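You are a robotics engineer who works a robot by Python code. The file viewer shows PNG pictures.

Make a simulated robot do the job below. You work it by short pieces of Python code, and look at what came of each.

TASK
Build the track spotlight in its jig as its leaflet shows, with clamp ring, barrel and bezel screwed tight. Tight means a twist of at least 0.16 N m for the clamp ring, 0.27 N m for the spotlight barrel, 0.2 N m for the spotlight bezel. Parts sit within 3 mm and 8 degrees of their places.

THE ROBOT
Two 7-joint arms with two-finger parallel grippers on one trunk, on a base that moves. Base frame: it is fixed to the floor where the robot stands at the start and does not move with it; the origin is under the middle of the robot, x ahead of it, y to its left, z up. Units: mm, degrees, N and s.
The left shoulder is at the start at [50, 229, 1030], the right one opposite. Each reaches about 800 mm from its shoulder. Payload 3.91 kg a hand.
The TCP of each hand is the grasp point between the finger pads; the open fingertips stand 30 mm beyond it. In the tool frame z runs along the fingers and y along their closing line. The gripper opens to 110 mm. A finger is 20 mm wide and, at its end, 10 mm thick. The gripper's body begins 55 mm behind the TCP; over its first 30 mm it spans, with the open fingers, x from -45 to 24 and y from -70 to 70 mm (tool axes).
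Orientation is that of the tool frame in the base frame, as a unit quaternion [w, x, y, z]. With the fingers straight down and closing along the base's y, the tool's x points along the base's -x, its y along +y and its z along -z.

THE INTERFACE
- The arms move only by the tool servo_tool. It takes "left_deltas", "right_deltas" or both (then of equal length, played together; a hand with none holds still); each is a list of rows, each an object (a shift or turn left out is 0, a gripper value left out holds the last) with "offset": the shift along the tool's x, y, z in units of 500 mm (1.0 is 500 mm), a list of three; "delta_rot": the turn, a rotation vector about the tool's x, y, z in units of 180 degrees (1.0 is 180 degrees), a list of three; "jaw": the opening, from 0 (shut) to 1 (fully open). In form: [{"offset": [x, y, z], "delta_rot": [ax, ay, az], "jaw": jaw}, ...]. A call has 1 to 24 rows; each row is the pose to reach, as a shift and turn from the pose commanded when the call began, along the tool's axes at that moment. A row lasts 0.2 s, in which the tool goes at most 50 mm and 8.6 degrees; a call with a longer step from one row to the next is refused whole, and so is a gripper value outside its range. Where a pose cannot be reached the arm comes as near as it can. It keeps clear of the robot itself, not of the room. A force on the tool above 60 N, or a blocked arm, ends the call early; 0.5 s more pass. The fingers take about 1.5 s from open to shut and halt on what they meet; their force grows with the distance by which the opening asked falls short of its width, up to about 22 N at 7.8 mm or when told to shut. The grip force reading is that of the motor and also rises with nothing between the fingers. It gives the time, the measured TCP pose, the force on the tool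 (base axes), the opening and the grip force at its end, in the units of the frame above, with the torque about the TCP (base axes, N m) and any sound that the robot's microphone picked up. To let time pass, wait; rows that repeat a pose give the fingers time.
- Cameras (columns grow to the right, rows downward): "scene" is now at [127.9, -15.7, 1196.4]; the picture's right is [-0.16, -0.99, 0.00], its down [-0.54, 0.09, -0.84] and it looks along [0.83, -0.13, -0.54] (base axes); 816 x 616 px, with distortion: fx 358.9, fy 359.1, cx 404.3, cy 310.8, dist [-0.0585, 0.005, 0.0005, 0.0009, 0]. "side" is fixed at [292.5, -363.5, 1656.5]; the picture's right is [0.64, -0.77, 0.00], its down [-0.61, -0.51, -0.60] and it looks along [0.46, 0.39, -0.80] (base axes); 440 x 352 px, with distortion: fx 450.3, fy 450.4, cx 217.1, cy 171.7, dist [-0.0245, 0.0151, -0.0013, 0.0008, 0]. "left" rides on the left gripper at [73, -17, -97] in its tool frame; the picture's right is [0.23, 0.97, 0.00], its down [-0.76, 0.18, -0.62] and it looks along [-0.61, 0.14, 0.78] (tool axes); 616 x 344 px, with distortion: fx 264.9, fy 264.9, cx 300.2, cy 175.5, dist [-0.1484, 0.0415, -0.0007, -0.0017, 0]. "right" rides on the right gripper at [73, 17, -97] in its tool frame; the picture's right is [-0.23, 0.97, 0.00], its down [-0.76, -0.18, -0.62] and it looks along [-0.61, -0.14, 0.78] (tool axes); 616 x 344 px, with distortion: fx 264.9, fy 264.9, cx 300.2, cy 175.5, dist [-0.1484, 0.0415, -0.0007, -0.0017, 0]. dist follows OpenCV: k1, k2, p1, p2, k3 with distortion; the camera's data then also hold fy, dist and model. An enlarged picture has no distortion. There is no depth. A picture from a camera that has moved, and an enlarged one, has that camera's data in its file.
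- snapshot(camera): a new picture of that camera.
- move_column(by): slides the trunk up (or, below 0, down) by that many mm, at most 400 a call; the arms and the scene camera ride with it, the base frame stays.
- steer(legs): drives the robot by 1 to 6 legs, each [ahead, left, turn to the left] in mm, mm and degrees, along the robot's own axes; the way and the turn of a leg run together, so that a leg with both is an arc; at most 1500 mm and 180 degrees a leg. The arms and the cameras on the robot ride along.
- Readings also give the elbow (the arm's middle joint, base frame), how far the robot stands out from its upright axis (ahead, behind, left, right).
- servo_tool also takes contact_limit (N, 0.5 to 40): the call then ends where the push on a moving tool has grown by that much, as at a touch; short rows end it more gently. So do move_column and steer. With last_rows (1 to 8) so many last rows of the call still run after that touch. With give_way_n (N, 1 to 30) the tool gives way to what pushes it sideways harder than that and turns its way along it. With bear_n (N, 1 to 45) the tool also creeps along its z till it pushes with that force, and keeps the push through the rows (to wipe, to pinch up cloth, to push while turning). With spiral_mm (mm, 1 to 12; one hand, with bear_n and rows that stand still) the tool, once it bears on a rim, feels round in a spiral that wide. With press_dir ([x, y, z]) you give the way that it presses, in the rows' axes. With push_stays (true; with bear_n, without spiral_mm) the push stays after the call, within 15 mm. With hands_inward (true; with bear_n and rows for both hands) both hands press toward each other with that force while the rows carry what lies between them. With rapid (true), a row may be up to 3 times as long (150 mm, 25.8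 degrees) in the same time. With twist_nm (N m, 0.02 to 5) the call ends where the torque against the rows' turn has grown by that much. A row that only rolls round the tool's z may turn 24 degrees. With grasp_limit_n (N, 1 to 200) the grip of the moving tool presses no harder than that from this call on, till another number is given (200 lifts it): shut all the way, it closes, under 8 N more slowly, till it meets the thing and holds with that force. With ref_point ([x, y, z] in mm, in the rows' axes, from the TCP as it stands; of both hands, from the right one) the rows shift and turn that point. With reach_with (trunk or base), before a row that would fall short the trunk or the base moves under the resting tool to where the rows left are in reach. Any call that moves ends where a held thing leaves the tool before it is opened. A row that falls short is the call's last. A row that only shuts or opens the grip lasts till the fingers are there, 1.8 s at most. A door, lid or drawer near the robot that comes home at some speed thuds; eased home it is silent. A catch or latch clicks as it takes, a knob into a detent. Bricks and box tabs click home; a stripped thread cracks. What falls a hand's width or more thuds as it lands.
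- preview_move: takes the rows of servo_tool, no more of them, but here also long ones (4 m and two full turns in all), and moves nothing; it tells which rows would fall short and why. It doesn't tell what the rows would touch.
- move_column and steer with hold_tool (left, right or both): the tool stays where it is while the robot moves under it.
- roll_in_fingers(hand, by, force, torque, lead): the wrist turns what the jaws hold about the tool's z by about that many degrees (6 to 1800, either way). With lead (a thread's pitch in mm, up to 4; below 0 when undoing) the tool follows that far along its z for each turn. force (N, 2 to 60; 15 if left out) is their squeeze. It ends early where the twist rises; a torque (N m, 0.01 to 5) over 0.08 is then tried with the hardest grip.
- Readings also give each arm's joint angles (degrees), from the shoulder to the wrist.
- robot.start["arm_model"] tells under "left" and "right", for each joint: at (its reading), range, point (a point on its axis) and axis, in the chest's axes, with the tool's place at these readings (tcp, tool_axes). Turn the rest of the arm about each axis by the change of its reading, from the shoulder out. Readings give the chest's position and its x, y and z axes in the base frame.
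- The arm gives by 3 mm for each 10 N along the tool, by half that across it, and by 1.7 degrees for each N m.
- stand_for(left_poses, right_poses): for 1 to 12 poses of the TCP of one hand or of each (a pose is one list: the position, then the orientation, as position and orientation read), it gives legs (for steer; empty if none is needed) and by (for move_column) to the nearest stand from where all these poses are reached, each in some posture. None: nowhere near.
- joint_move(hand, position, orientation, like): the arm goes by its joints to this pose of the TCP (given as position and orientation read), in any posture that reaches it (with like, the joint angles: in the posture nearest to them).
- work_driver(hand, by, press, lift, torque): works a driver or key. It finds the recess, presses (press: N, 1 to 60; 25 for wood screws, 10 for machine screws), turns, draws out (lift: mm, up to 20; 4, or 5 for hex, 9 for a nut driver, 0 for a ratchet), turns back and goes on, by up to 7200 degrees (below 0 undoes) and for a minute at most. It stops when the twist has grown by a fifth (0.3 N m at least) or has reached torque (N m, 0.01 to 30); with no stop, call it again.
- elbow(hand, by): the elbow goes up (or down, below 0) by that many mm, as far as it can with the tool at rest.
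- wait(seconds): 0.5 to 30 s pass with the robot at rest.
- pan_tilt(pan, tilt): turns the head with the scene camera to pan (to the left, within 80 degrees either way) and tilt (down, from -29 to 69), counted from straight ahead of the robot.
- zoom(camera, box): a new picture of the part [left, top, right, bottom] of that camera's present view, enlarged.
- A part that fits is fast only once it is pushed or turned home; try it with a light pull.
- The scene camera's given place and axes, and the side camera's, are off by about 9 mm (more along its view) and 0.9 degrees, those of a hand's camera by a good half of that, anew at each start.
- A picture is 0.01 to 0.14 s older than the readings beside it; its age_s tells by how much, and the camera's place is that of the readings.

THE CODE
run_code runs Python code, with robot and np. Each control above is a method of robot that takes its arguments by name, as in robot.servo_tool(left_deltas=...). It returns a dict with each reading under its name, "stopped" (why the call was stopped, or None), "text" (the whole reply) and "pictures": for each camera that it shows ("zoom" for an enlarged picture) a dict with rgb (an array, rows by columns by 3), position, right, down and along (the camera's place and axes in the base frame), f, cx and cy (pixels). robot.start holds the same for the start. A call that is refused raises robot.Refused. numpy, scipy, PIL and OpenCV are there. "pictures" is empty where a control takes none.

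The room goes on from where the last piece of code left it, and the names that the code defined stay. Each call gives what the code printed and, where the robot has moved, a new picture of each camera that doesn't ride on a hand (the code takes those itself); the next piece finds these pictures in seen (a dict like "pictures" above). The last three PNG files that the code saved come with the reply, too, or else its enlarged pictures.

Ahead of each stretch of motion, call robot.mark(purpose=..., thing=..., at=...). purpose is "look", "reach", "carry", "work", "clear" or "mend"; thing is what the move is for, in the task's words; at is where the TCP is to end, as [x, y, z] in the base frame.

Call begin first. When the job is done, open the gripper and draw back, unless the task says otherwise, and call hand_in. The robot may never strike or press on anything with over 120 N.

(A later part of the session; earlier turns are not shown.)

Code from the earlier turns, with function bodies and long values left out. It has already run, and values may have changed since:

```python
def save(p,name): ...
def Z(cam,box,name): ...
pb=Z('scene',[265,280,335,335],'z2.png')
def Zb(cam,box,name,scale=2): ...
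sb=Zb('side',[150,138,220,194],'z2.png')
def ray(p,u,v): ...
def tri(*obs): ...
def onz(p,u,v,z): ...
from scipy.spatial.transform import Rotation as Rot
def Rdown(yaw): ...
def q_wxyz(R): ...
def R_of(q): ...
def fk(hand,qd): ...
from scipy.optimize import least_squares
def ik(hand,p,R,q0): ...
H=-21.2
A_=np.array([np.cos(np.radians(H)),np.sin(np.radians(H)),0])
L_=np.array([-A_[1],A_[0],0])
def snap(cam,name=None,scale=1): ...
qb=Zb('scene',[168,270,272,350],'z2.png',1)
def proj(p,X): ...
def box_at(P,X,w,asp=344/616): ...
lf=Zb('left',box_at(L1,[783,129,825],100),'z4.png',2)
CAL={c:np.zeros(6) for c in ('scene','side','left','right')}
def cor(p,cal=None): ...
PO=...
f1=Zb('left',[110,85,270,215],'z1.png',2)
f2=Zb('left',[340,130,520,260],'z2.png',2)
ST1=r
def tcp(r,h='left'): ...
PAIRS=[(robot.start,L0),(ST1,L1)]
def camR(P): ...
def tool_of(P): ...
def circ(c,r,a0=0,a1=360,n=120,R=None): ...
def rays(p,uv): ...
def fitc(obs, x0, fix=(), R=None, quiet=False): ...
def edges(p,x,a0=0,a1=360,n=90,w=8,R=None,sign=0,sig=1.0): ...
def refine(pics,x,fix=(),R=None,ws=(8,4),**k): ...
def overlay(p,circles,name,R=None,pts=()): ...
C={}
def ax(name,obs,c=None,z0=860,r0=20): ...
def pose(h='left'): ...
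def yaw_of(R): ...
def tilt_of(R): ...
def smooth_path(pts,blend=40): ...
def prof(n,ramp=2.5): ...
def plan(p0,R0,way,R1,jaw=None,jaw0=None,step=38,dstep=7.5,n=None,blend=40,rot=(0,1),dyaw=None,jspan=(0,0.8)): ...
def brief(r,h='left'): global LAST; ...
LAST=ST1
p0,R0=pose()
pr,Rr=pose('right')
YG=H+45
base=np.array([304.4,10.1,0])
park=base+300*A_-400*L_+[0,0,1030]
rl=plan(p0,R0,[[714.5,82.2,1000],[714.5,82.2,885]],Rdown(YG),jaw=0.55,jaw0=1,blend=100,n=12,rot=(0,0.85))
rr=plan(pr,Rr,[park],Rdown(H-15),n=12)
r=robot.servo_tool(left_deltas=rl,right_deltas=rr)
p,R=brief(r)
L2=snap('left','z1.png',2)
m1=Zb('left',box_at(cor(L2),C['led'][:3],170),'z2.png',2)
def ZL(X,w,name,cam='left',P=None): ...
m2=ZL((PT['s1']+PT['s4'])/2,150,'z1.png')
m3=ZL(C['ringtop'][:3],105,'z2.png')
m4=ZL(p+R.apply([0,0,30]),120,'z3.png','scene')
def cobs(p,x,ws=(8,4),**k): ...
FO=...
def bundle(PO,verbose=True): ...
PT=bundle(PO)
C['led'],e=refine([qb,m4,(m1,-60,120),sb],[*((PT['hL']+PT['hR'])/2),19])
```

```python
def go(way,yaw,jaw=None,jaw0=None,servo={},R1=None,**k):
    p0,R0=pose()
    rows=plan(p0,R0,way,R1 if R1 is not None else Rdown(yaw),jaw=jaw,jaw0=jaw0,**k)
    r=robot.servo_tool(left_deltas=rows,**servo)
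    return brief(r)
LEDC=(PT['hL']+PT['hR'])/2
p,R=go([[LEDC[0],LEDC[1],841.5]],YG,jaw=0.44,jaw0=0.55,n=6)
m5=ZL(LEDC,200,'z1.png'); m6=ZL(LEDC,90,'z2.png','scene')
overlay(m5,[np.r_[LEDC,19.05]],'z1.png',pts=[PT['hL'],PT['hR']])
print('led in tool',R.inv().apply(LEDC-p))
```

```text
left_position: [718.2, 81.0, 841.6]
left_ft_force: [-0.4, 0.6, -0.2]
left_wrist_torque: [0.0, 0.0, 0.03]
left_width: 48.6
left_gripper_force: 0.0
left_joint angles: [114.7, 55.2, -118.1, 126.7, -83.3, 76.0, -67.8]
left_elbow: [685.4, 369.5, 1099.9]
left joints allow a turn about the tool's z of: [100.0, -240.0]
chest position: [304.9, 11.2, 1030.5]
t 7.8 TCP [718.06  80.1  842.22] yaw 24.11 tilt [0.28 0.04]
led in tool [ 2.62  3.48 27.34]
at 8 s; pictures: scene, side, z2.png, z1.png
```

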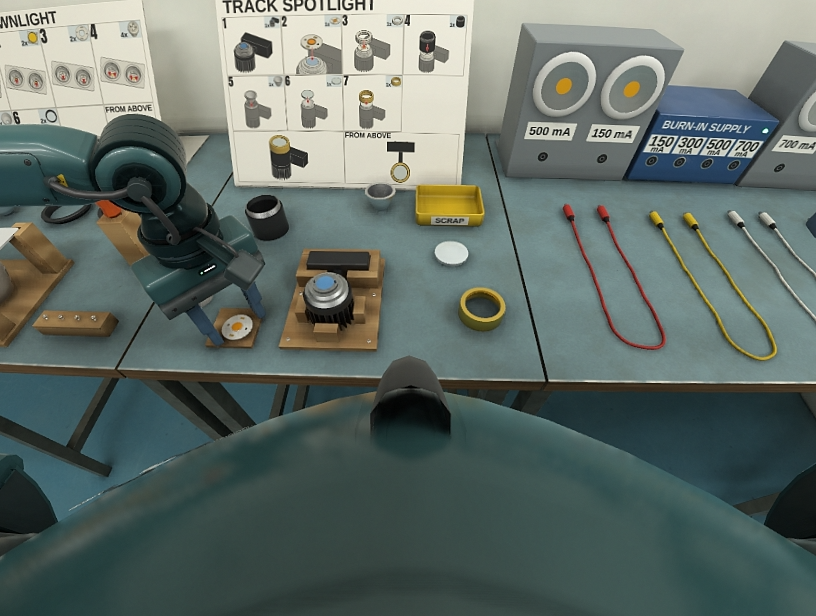

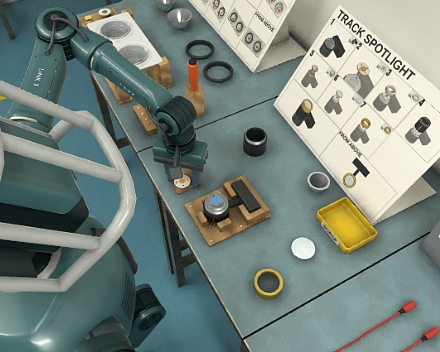

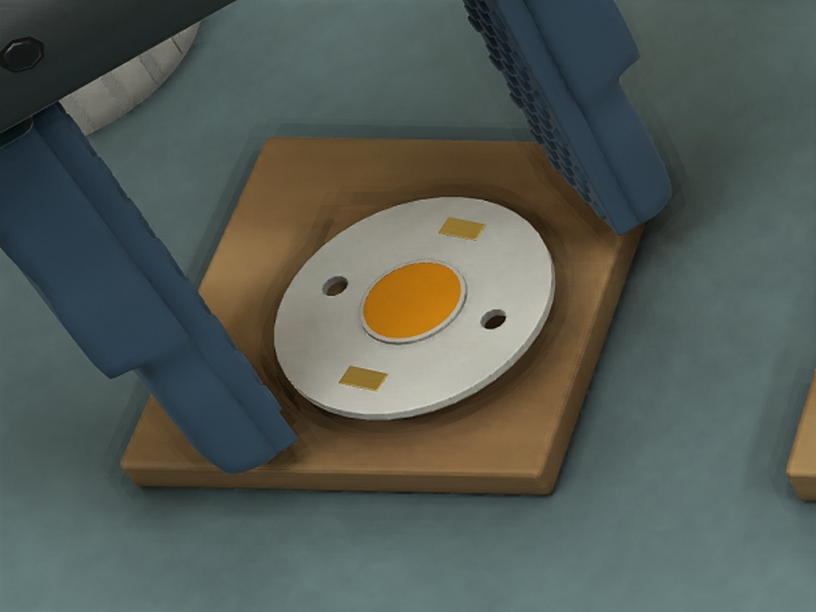

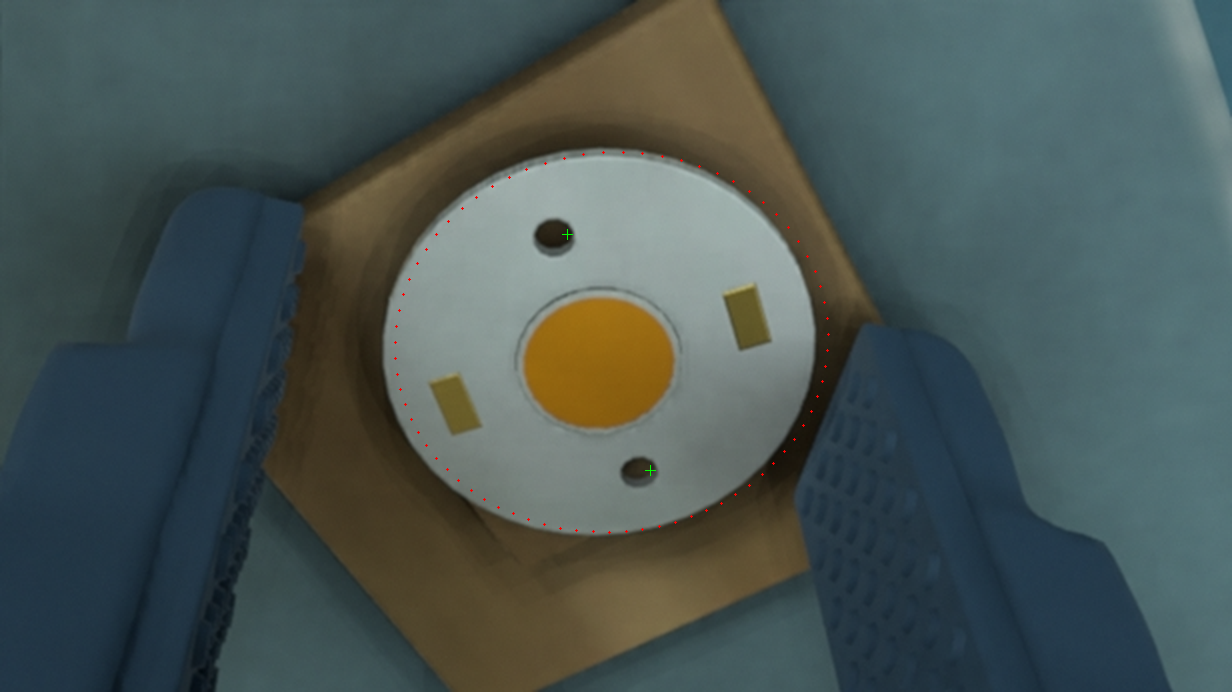

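```python
def intool(P,X):
    p,R=tool_of(P); return R.inv().apply(np.array(X)[...,:3]-p)
for P in (m1,m5):
    x0=np.r_[LEDC,19.05]
    if P is m5: x0[:3]+=R.apply([0,-1,0])
    y,e=refine([(P,-75,125)],x0,fix=(3,)); print('fix r',y,e,intool(P,y))
    y,e=refine([(P,-75,125)],x0,fix=(2,)); print('fix z',y,e,intool(P,y))
    hs=[]
    for k in ('hL','hR'):
        h,e=refine([P],np.r_[PT[k]+y[:3]-LEDC,1.65],fix=(2,),ws=(4,2)); hs.append(h); print(k,h,e)
    print(np.linalg.norm(hs[0][:3]-hs[1][:3]),intool(P,(hs[0]+hs[1])/2))
for P in (qb,m4,m6):
    y,e=refine([P],np.r_[LEDC,19.05],fix=(2,)); print('scene',y,e,P['position'])
print(proj(cor(m6),p+R.apply([[9.55,25,29.8],[9.55,-25,29.8]])))
for rr_,P in PAIRS: print(tcp(rr_)[0]-tool_of(P)[0],np.degrees((tcp(rr_)[1]*tool_of(P)[1].inv()).as_rotvec()))
```

```text
fix r [714.53  82.35 813.86  19.05] 0.015 [-1.12 -0.56 75.92]
fix z [714.19  82.08 814.86  18.94] 0.015 [-0.71 -0.67 74.91]
hL [721.17  92.43 814.8    1.68] 0.006
hR [707.19  71.75 814.92   1.66] 0.011
24.96229751369065 [-0.7  -0.66 74.91]
fix r [715.4   81.54 814.66  19.05] 0.017 [ 1.97  2.44 27.55]
fix z [715.32  81.46 814.86  19.02] 0.017 [ 2.08  2.4  27.35]
hL [722.3   91.86 814.81   1.69] 0.012
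hR [708.26  71.09 814.92   1.68] 0.018
25.075124501018465 [ 2.11  2.43 27.35]
scene [713.8   82.03 814.86  19.36] 0.186 [ 409.6  -29.5 1165.7]
scene [713.79  82.16 814.86  19.39] 0.17 [ 410.   -29.2 1163.6]
scene [713.74  82.13 814.86  19.39] 0.174 [ 410.   -29.4 1166.7]
[[303.28 429.36]
 [623.   227.5 ]]
[-0.29 -0.14  0.8 ] [0.15 0.01 0.03]
[-1.11 -0.93 -1.54] [-0.18 -0.13 -0.05]
[-0.58  0.74 -0.57] [ 0.01  0.   -0.05]
[ 0.14  0.9  -0.62] [0.01 0.06 0.02]
at 8 s; pictures: none, as the robot has not moved
```

```python
def rel(off,rot=(0,0,0),jaw=None,n=2,**servo):
    rows=[]
    for i in range(1,n+1):
        row={'offset':[float(x)*i/n/500 for x in off],'delta_rot':[float(x)*i/n/180 for x in rot]}
        if jaw is not None: row['jaw']=jaw
        rows.append(row)
    return brief(robot.servo_tool(left_deltas=rows,**servo))
p,R=rel([2.1,2.4,0.8],jaw=0.39,n=2)
m7=ZL(LEDC,200,'z1.png')
y,e=refine([(m7,-75,125)],np.r_[LEDC,19.05],fix=(2,),ws=(12,6,3)); y,e=refine([(m7,-75,125)],y*[1,1,1,0]+[0,0,0,19.05],fix=(3,)); print(y,e,intool(m7,y))
overlay(m7,[y],'z1.png')
```

```text
left_position: [712.6, 82.1, 840.3]
left_ft_force: [0.5, 0.3, -0.7]
left_wrist_torque: [-0.04, 0.02, -0.02]
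left_width: 42.6
left_gripper_force: 0.1
left_joint angles: [114.6, 55.9, -118.1, 127.5, -83.5, 75.6, -67.6]
left_elbow: [686.6, 373.8, 1098.8]
left joints allow a turn about the tool's z of: [100.0, -240.0]
chest position: [304.8, 11.1, 1030.4]
t 8.4 TCP [715.39  82.19 841.93] yaw 23.98 tilt [ 0.   -0.48]
[715.86  82.41 815.38  19.05] 0.016 [-0.6   0.22 26.55]
at 8 s; pictures: scene, side, z1.png
```

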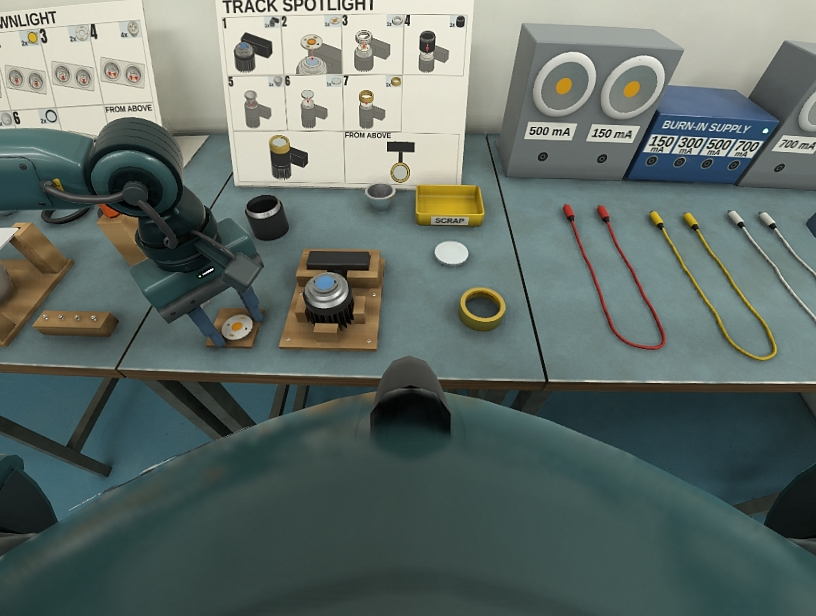

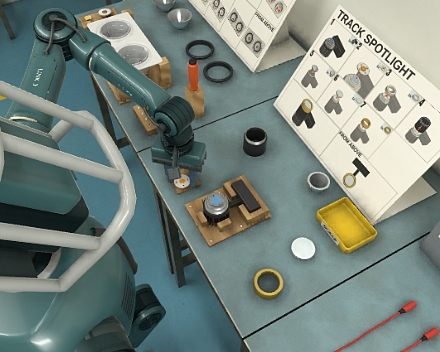

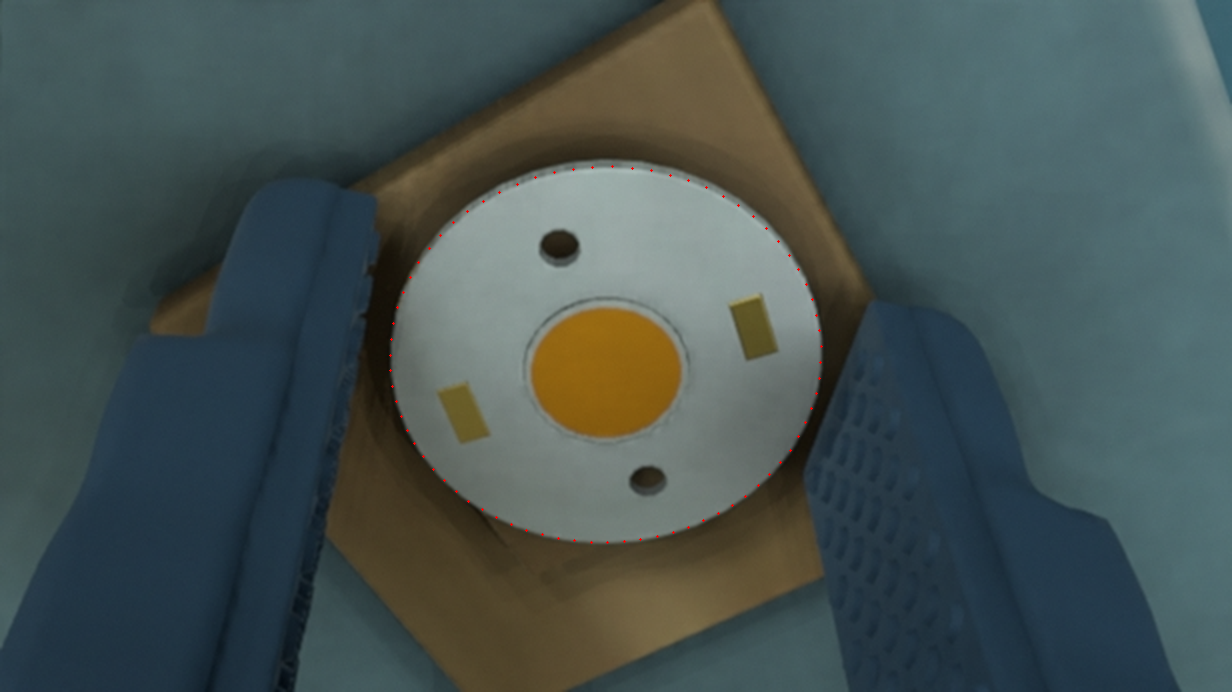

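```python
p,R=rel([0,0,0],jaw=0,n=1,grasp_limit_n=12)
m8=ZL(LEDC,200,'z1.png')
y,e=refine([(m8,-50,100),(m8,170,240)],y,fix=(3,),ws=(6,3)); print(y,e,intool(m8,y))
overlay(m8,[y],'z1.png'); ZL(LEDC,90,'z2.png','scene');
```

```text
left_position: [713.7, 84.1, 840.7]
left_ft_force: [0.2, 1.0, 0.2]
left_mean force: [0.32, 0.12, -0.24]
left_wrist_torque: [0.0, 0.04, 0.02]
left_width: 36.7
left_gripper_force: 9.9
left_joint angles: [114.6, 55.9, -118.1, 127.7, -83.7, 75.8, -67.4]
left_elbow: [686.6, 373.8, 1098.8]
left joints allow a turn about the tool's z of: [100.0, -240.0]
chest position: [304.8, 11.2, 1030.4]
t 9.2 TCP [713.    83.63 840.58] yaw 24.10 tilt [ 0.12 -0.18]
[713.74  82.17 817.31  19.05] 0.135 [-0.07 -1.54 23.28]
at 9 s; pictures: scene, side, z1.png, z2.png
```

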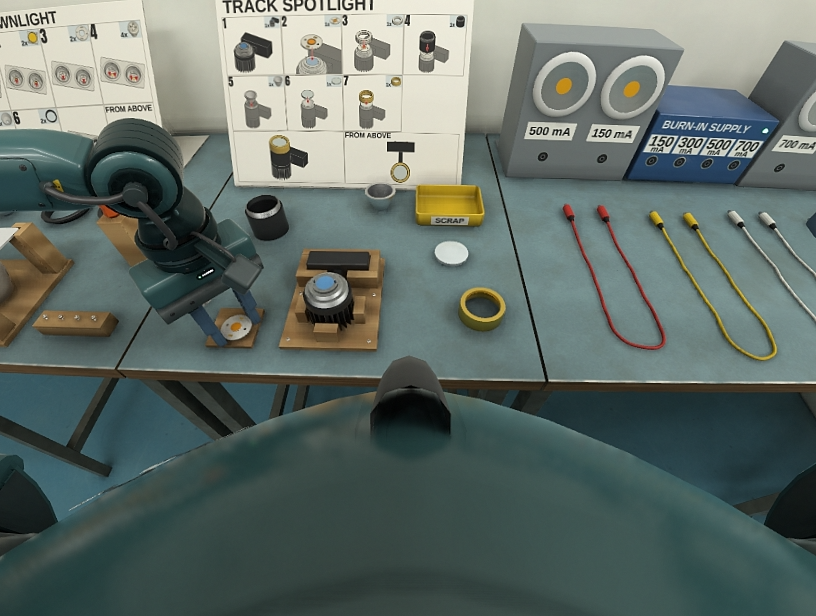

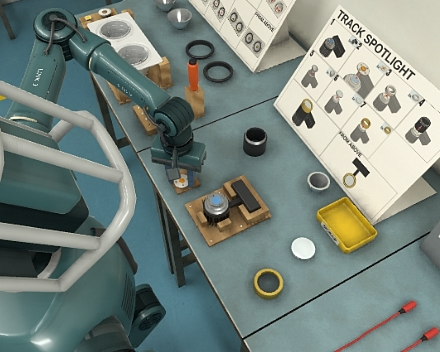

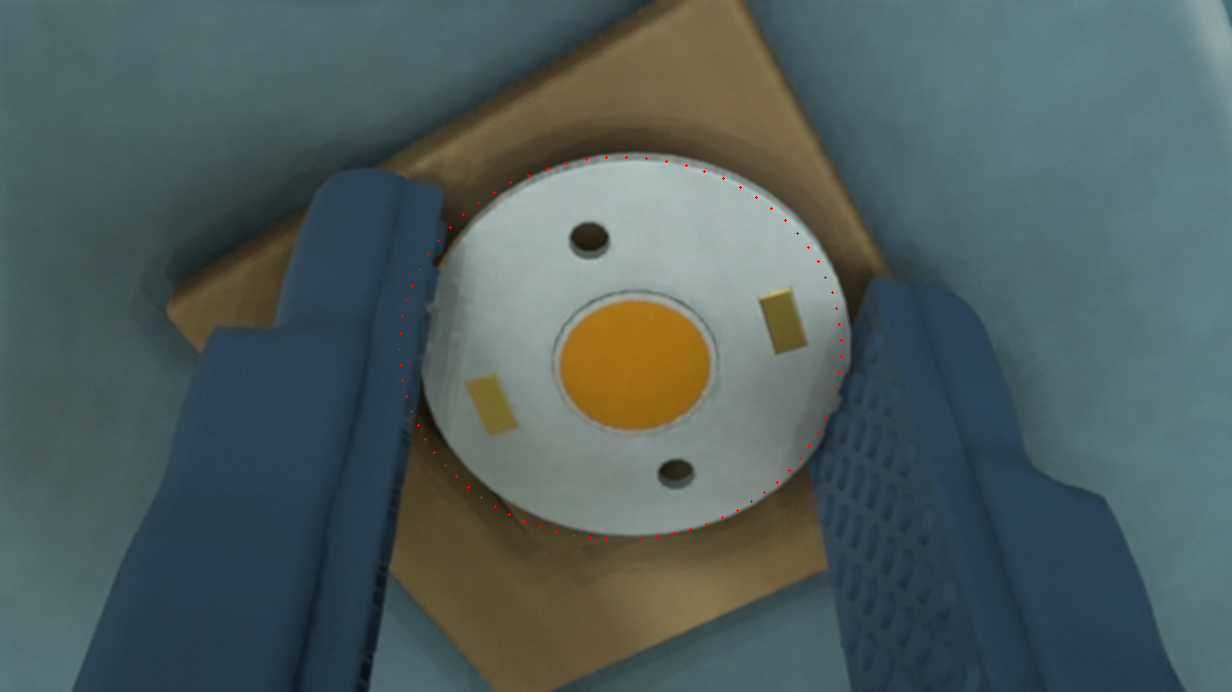

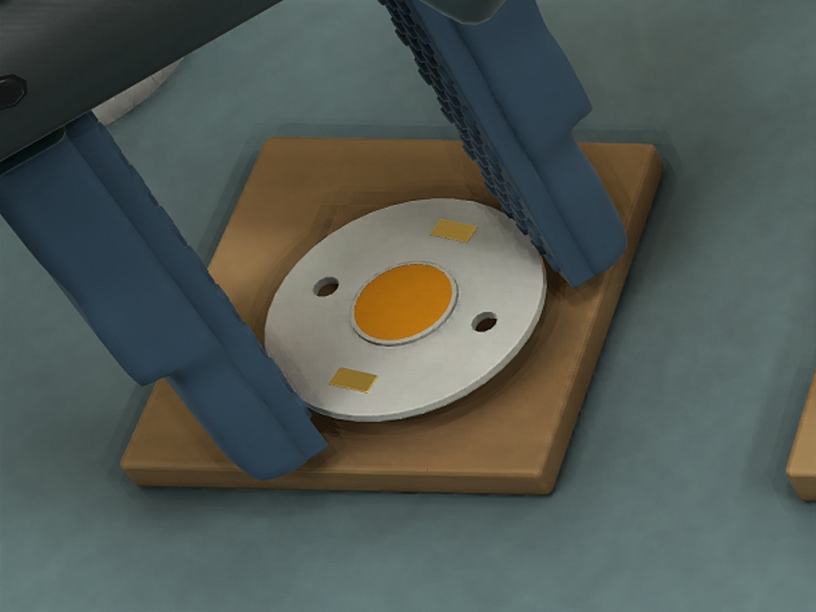

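```python
HC=PT['pad'].copy()
robot.mark(purpose='carry',thing='LED board',at=[696.2,-35.8,897])
p,R=go([[713,83.6,932],[HC[0],HC[1],932],[HC[0],HC[1],914]],YG+12.4,blend=45,step=28,rot=(0.15,0.85))
n1=ZL(p+R.apply([0,0,34]),300,'z1.png'); n2=ZL(HC+[0,0,6],80,'z2.png','scene'); n3=ZL(HC+[0,0,6],50,'z3.png','side')
```

```text
left_position: [696.6, -37.3, 913.1]
left_ft_force: [-0.1, 0.0, -0.4]
left_wrist_torque: [0.0, 0.01, 0.01]
left_width: 36.7
left_gripper_force: 10.1
left_joint angles: [119.5, 31.7, -109.2, 113.8, -67.7, 78.0, -47.5]
left_elbow: [708.5, 259.8, 1156.9]
left joints allow a turn about the tool's z of: [130.0, -240.0]
chest position: [304.2, 11.3, 1029.9]
t 11.6 TCP [695.15 -37.74 914.05] yaw 36.20 tilt [-0.25 -0.04]
at 12 s; pictures: scene, side, z1.png, z2.png, z3.png
```

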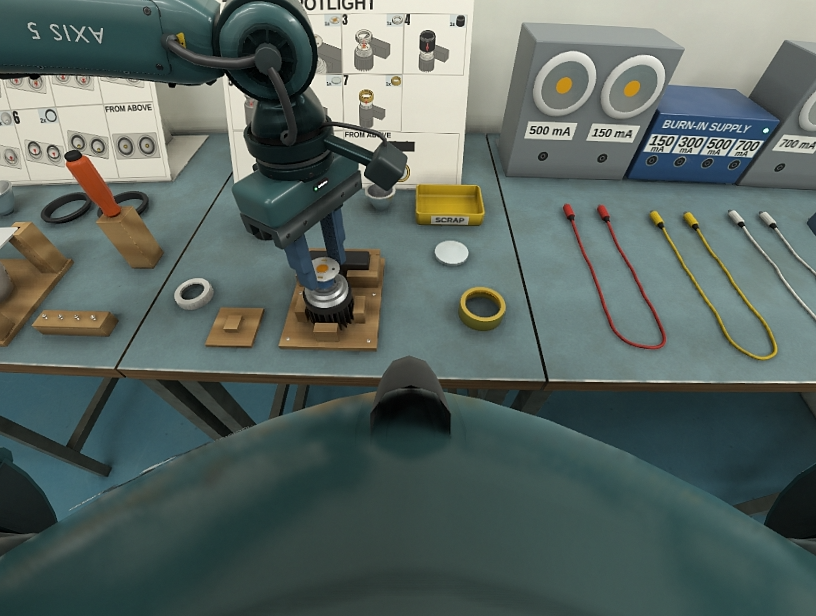

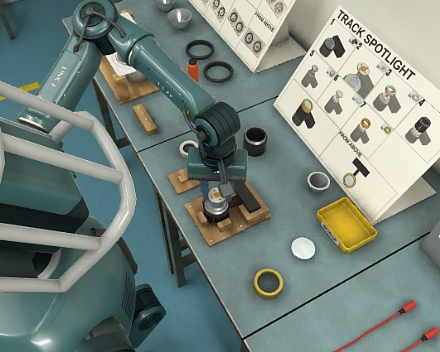

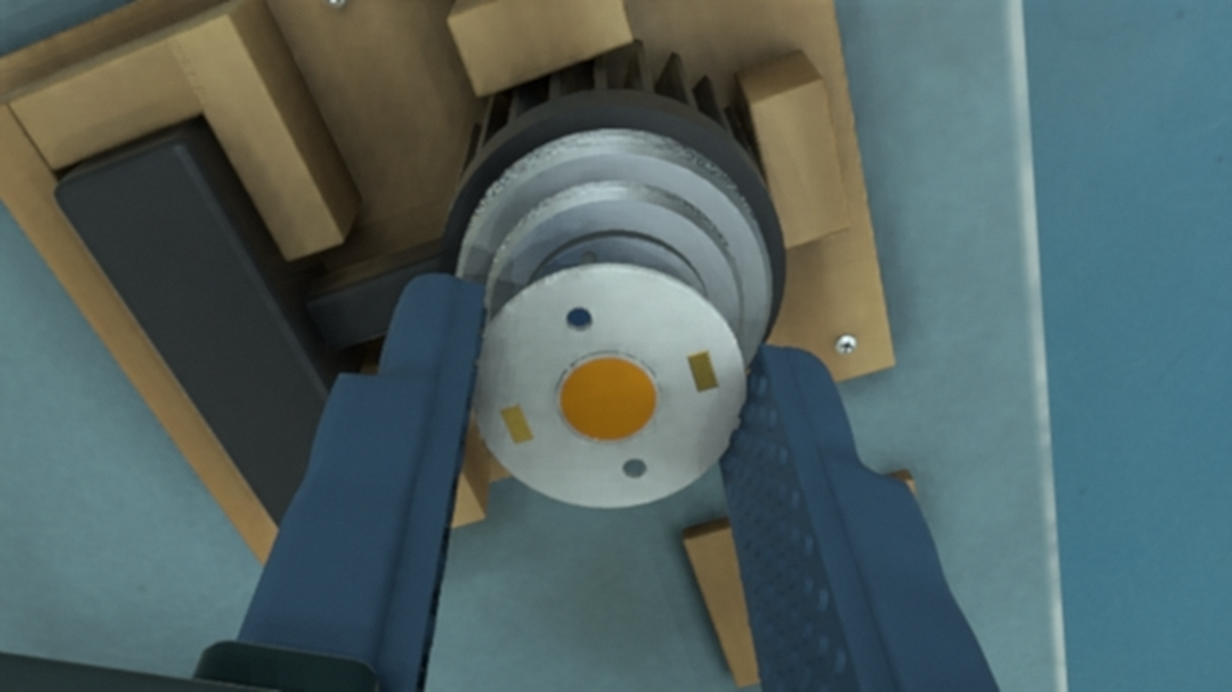

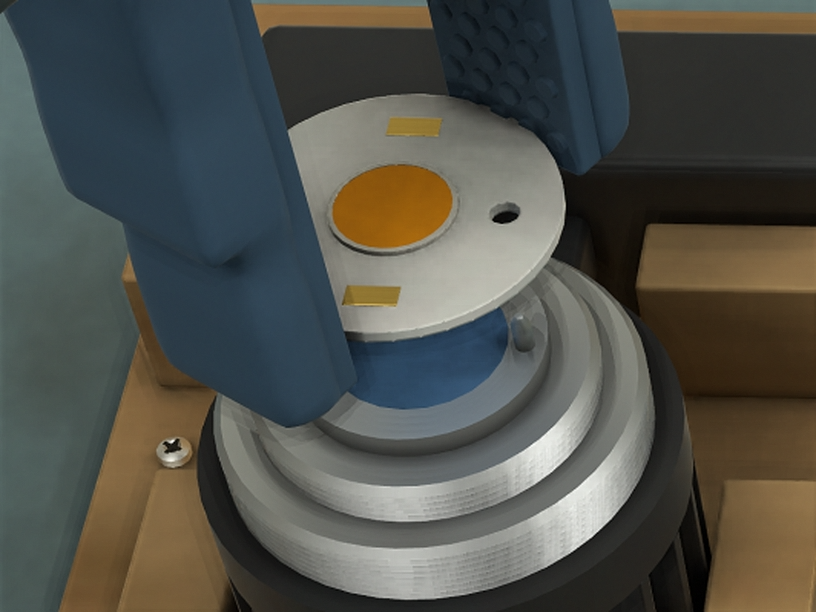

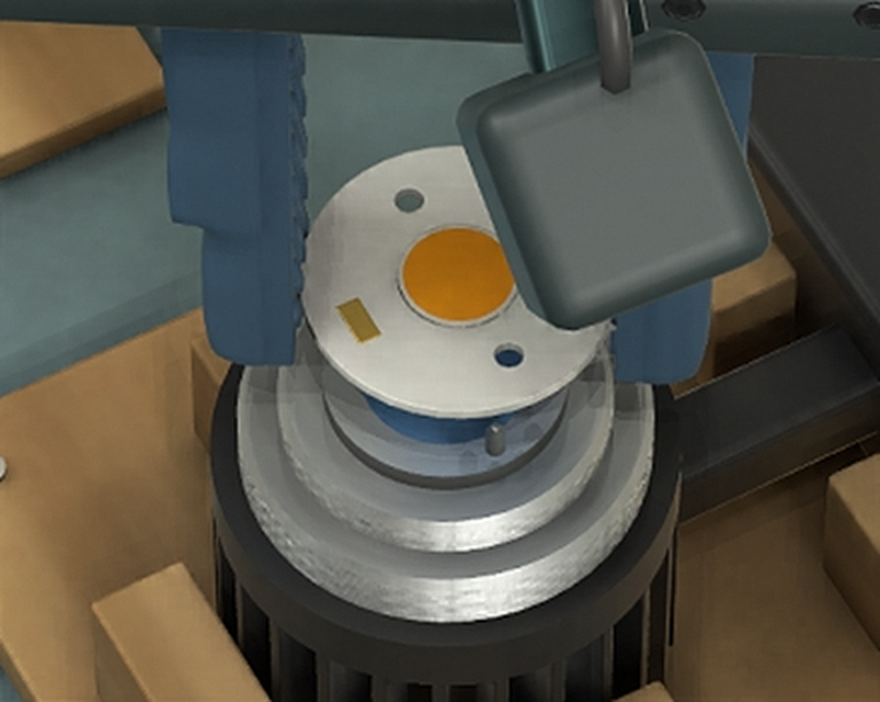

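```python
def anchor(P,obs):
    # shift a picture's camera sideways so that known points land on their pixels
    q=cor(P); e=[]
    for X,u,v in obs:
        o,d=ray(q,u,v); w=X-o; e.append(w-d*(w@d))
    Q=dict(P); Q['position']=np.array(P['position'])+np.mean(e,0); print('anchor',np.array(e).round(2).tolist()); return Q
print(proj(cor(n2),[PT['pinR'],PT['s4']]),proj(cor(n3),[PT['pinR']]),proj(cor(n1),[PT['pinR'],PT['s1'],PT['s2']]))
n2a=anchor(n2,[(PT['s4'],173,450)])
hR=tri((cor(n2a),505,213),(cor(n3),509,355)); print('hR',hR)
em,e=refine([n2a,(n3,90,270)],np.r_[tri((cor(n2a),392,206),(cor(n3),457,274))[0],6.4],ws=(5,3)); print('emitter',em,e)
hL=onz(cor(n3),409,200,hR[0][2]); print('hL',hL,(hL+hR[0])/2,np.degrees(np.arctan2(*(hL-hR[0])[:2])),np.linalg.norm(hL-hR[0]))
print('pins',PT['pinL'],PT['pinR'],(PT['pinL']+PT['pinR'])/2,np.degrees(np.arctan2(*(PT['pinL']-PT['pinR'])[:2])))
n4=ZL(p+R.apply([3,0,28]),150,'z1.png')
x0=np.r_[p+R.apply([-.6,0,26.5]),19.05]
y,e=refine([(n4,-20,90),(n4,175,245)],x0,fix=(3,),ws=(10,5,3)); print('board',y,e,intool(n4,y))
dz=PT['pad'][2]-C['pad'][2]; sh=PT['pad']-C['pad'][:3]
for k in ('pad','boss','bossbot','t1top','t1bot','t2top','t2bot','body'): C[k][:3]+=sh
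overlay(n4,[y,C['boss'],C['t1top'],C['t2top']],'z1.png',pts=[PT['pinR']])
overlay(n2a,[C['boss'],C['t1top'],C['t2top'],em],'z2.png',pts=[PT['pinR']])
```

```text
[[518.87 317.82]
 [173.81 450.27]] [[495.58 426.44]] [[583.32 279.64]
 [842.37 349.96]
 [329.65  -1.01]]
anchor [[-0.04, -0.09, -0.05]]
hR (array([692.36, -48.59, 888.94]), [0.01, 0.01])
emitter [697.23 -36.97 889.68   6.64] 0.024
hL [702.02 -25.38 888.94] [697.19 -36.98 888.94] 22.59149177259791 25.13793083834016
pins [700.78 -24.28 873.33] [691.47 -47.38 873.31] [696.13 -35.83 873.32] 21.95491146077302
board [695.25 -37.81 889.47  19.05] 0.085 [-0.14 -0.17 24.57]
at 12 s; pictures: z1.png, z2.png
```

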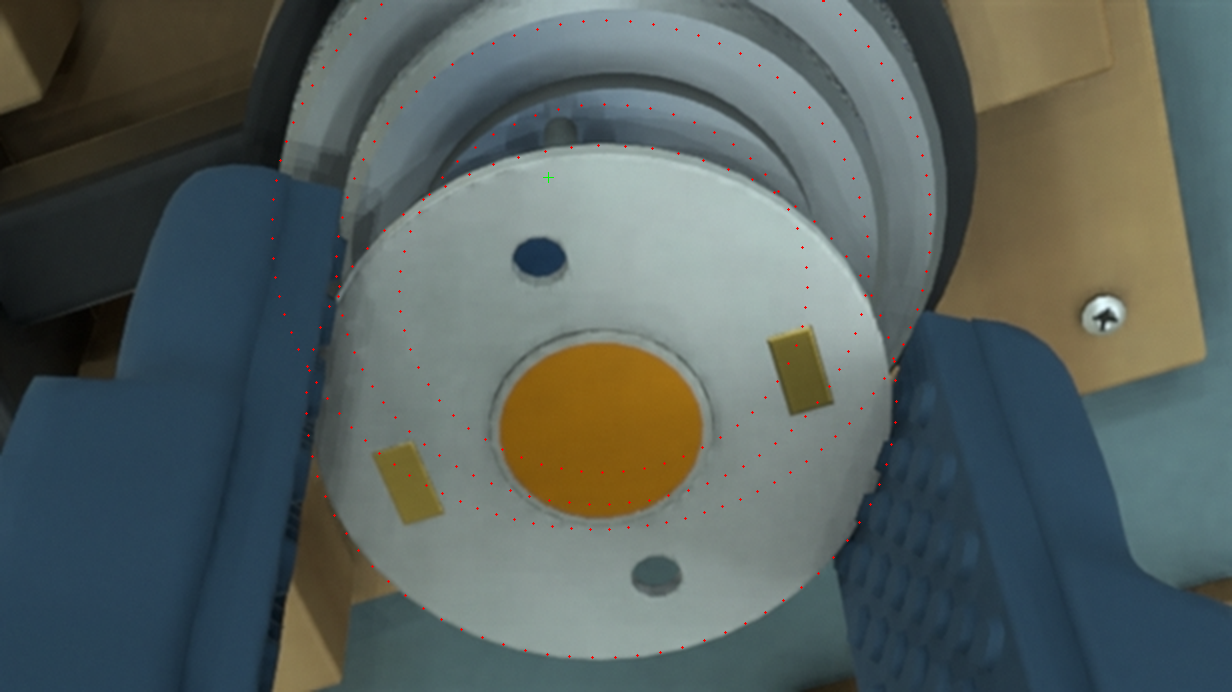

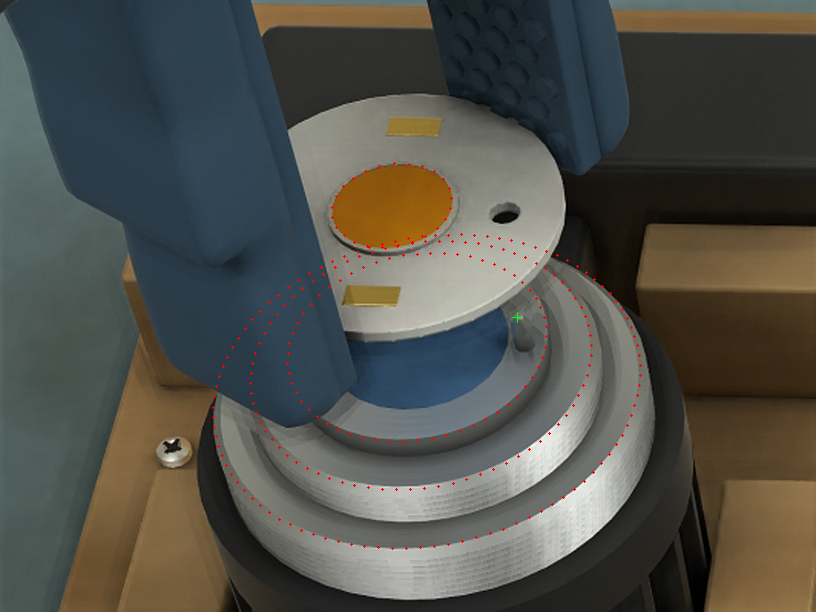

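```python
def holes_tool(P,uvs):
    tp,tR=tool_of(P); q=cor(P); o=tR.inv().apply(q['position']-tp); ds=[tR.inv().apply(ray(q,u,v)[1]) for u,v in uvs]
    for z in (24,25,26,27):
        X=[o+d*(z-o[2])/d[2] for d in ds]; print(z,np.linalg.norm(X[0]-X[1]),(X[0]+X[1])/2)
holes_tool(n4,[(540,259.5),(657,576)])
def relw(d,dyaw=0,n=2,jaw=None,**servo):
    _,R0=pose(); Rn=Rdown(yaw_of(R0))
    us=prof(n) if n>3 else np.arange(1,n+1)/n
    rows=[]
    for u in us:
        row={'offset':[float(x) for x in Rn.inv().apply(np.array(d,float))*u/500],'delta_rot':[0,0,float(-dyaw*u/180)]}
        if jaw is not None: row['jaw']=jaw
        rows.append(row)
    return brief(robot.servo_tool(left_deltas=rows,**servo))
p,R=relw([-1.05,1.17,-11.8],0.6,n=5)
n2=ZL(HC+[0,0,3],70,'z2.png','scene'); n3=ZL(HC+[0,0,3],44,'z3.png','side'); n4=ZL(p+R.apply([3,0,28]),150,'z1.png')
print(proj(cor(n2),[PT['pinR'],PT['s4']]),proj(cor(n3),[PT['pinR'],PT['pinL']]))
```

```text
24 24.886375276685385 [ 0.01 -0.21 24.  ]
25 25.097570080054954 [-0.57 -0.05 25.  ]
26 25.308764883424487 [-1.15  0.11 26.  ]
27 25.519959686794053 [-1.74  0.27 27.  ]
left_position: [694.6, -35.4, 901.2]
left_ft_force: [-0.3, -0.4, 0.5]
left_wrist_torque: [0.03, -0.02, 0.01]
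left_width: 36.7
left_gripper_force: 10.4
left_joint angles: [118.4, 32.0, -110.1, 114.8, -69.4, 76.8, -46.4]
left_elbow: [712.9, 258.5, 1151.7]
left joints allow a turn about the tool's z of: [130.0, -240.0]
chest position: [304.3, 11.4, 1029.9]
t 12.8 TCP [695.77 -35.51 902.72] yaw 36.70 tilt [-0.24  0.02]
[[534.68 296.01]
 [136.97 448.66]] [[503.29 427.14]
 [389.64 254.15]]
at 13 s; pictures: scene, side, z2.png, z3.png, z1.png
```

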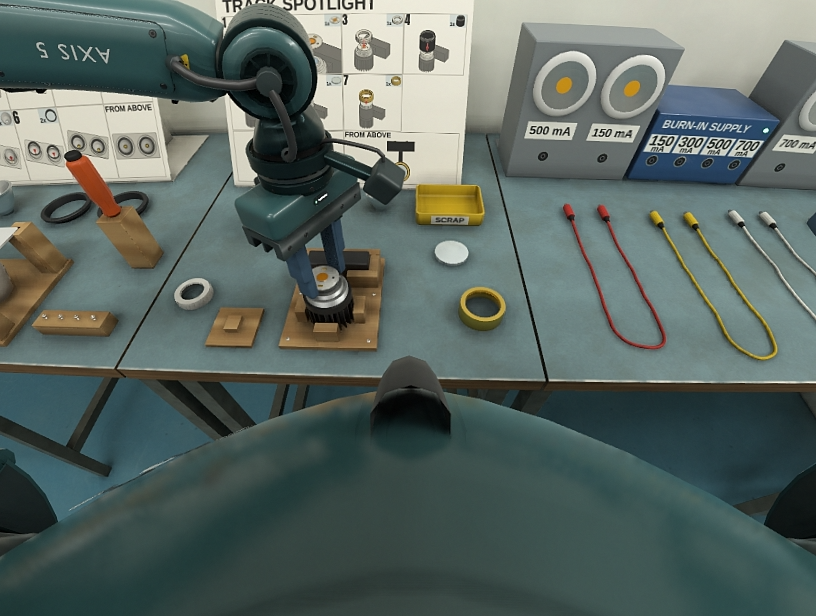

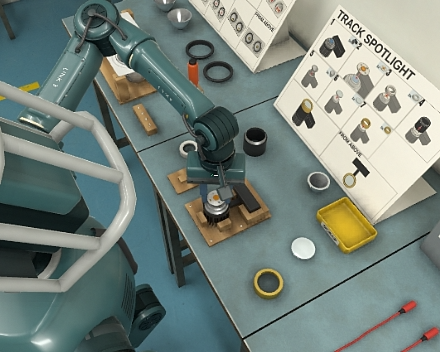

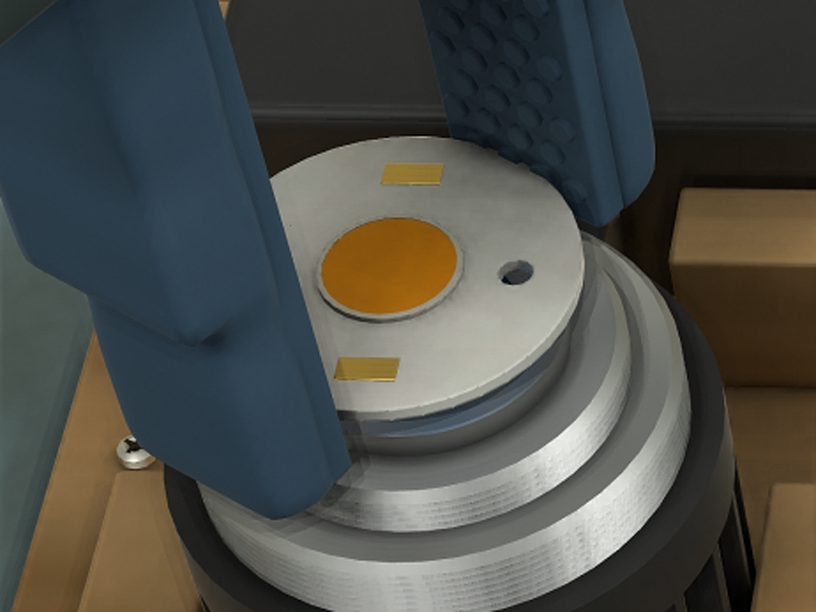

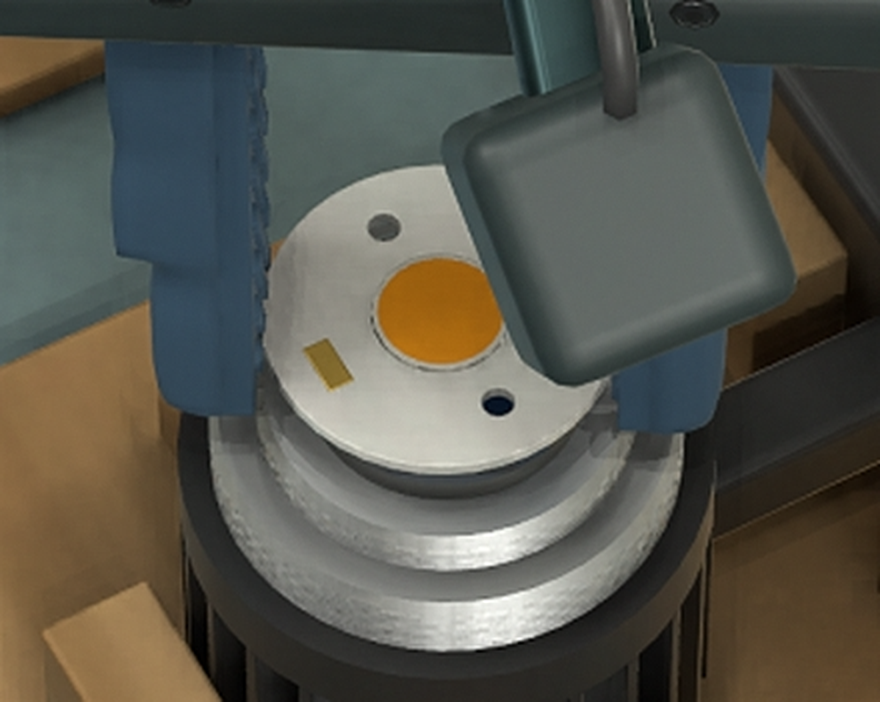

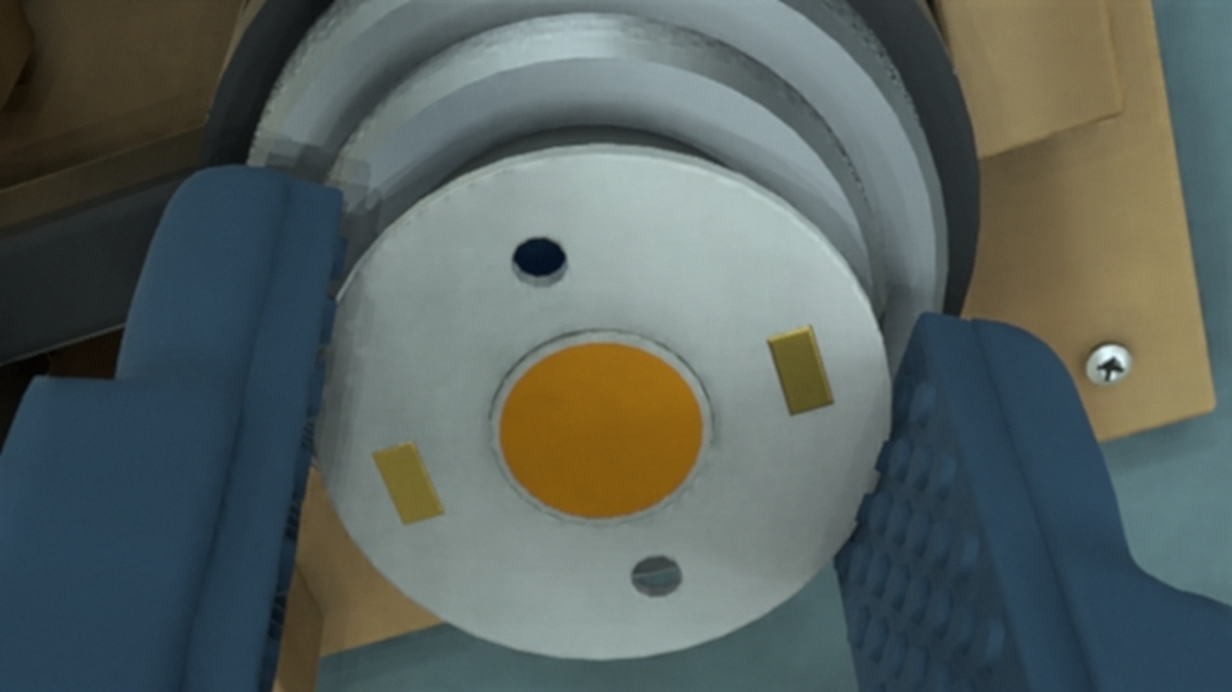

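```python
n2a=anchor(n2,[(PT['s4'],134,451)])
hR=tri((cor(n2a),516,272),(cor(n3),498,403)); print('hR',hR)
em,e=refine([n2a,(n3,90,270)],np.r_[tri((cor(n2a),389,266),(cor(n3),440,311))[0],6.6],ws=(5,3)); print('emitter',em,e)
hL=onz(cor(n3),384,227,hR[0][2]); print('hL',hL,(hL+hR[0])/2,np.degrees(np.arctan2(*(hL-hR[0])[:2])),np.linalg.norm(hL-hR[0]))
print('pins',PT['pinL'],PT['pinR'],(PT['pinL']+PT['pinR'])/2)
```

```text
anchor [[0.14, -0.4, 0.11]]
hR (array([691.54, -46.57, 877.29]), [0.11, 0.11])
emitter [696.37 -34.91 877.93   6.65] 0.043
hL [701.03 -23.33 877.29] [696.28 -34.95 877.29] 22.21143700815138 25.11231026893768
pins [700.78 -24.28 873.33] [691.47 -47.38 873.31] [696.13 -35.83 873.32]
at 13 s; pictures: none, as the robot has not moved
```

```python
def relpath(ds,dyaws=None,jaw=None,**servo):
    _,R0=pose(); Rn=Rdown(yaw_of(R0)); rows=[]
    for i,d in enumerate(ds):
        row={'offset':[float(x) for x in Rn.inv().apply(np.array(d,float))/500],'delta_rot':[0,0,float(-(dyaws[i] if dyaws is not None else 0)/180)]}
        if jaw is not None: row['jaw']=jaw[i] if isinstance(jaw,list) else jaw
        rows.append(row)
    return brief(robot.servo_tool(left_deltas=rows,**servo))
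p,R=relpath([[-0.15,-0.75,z] for z in (-0.6,-1.4,-2.5,-3.7,-4.9,-6,-6.7)],contact_limit=4)
n2=ZL(HC+[0,0,3],70,'z2.png','scene'); n3=ZL(HC+[0,0,3],44,'z3.png','side'); n4=ZL(p+R.apply([3,0,28]),150,'z1.png')
```

```text
left_position: [696.2, -36.7, 895.9]
left_ft_force: [-0.2, 0.2, 1.1]
left_wrist_torque: [-0.04, -0.03, 0.02]
left_width: 36.7
left_gripper_force: 9.7
left_joint angles: [117.8, 31.7, -110.5, 114.9, -70.2, 76.1, -46.1]
left_elbow: [716.3, 257.5, 1151.1]
left joints allow a turn about the tool's z of: [130.0, -240.0]
chest position: [304.2, 11.4, 1030.0]
t 14.4 TCP [695.88 -35.94 896.21] yaw 36.61 tilt [-0.16  0.04]
at 14 s; pictures: scene, side, z2.png, z3.png, z1.png
```

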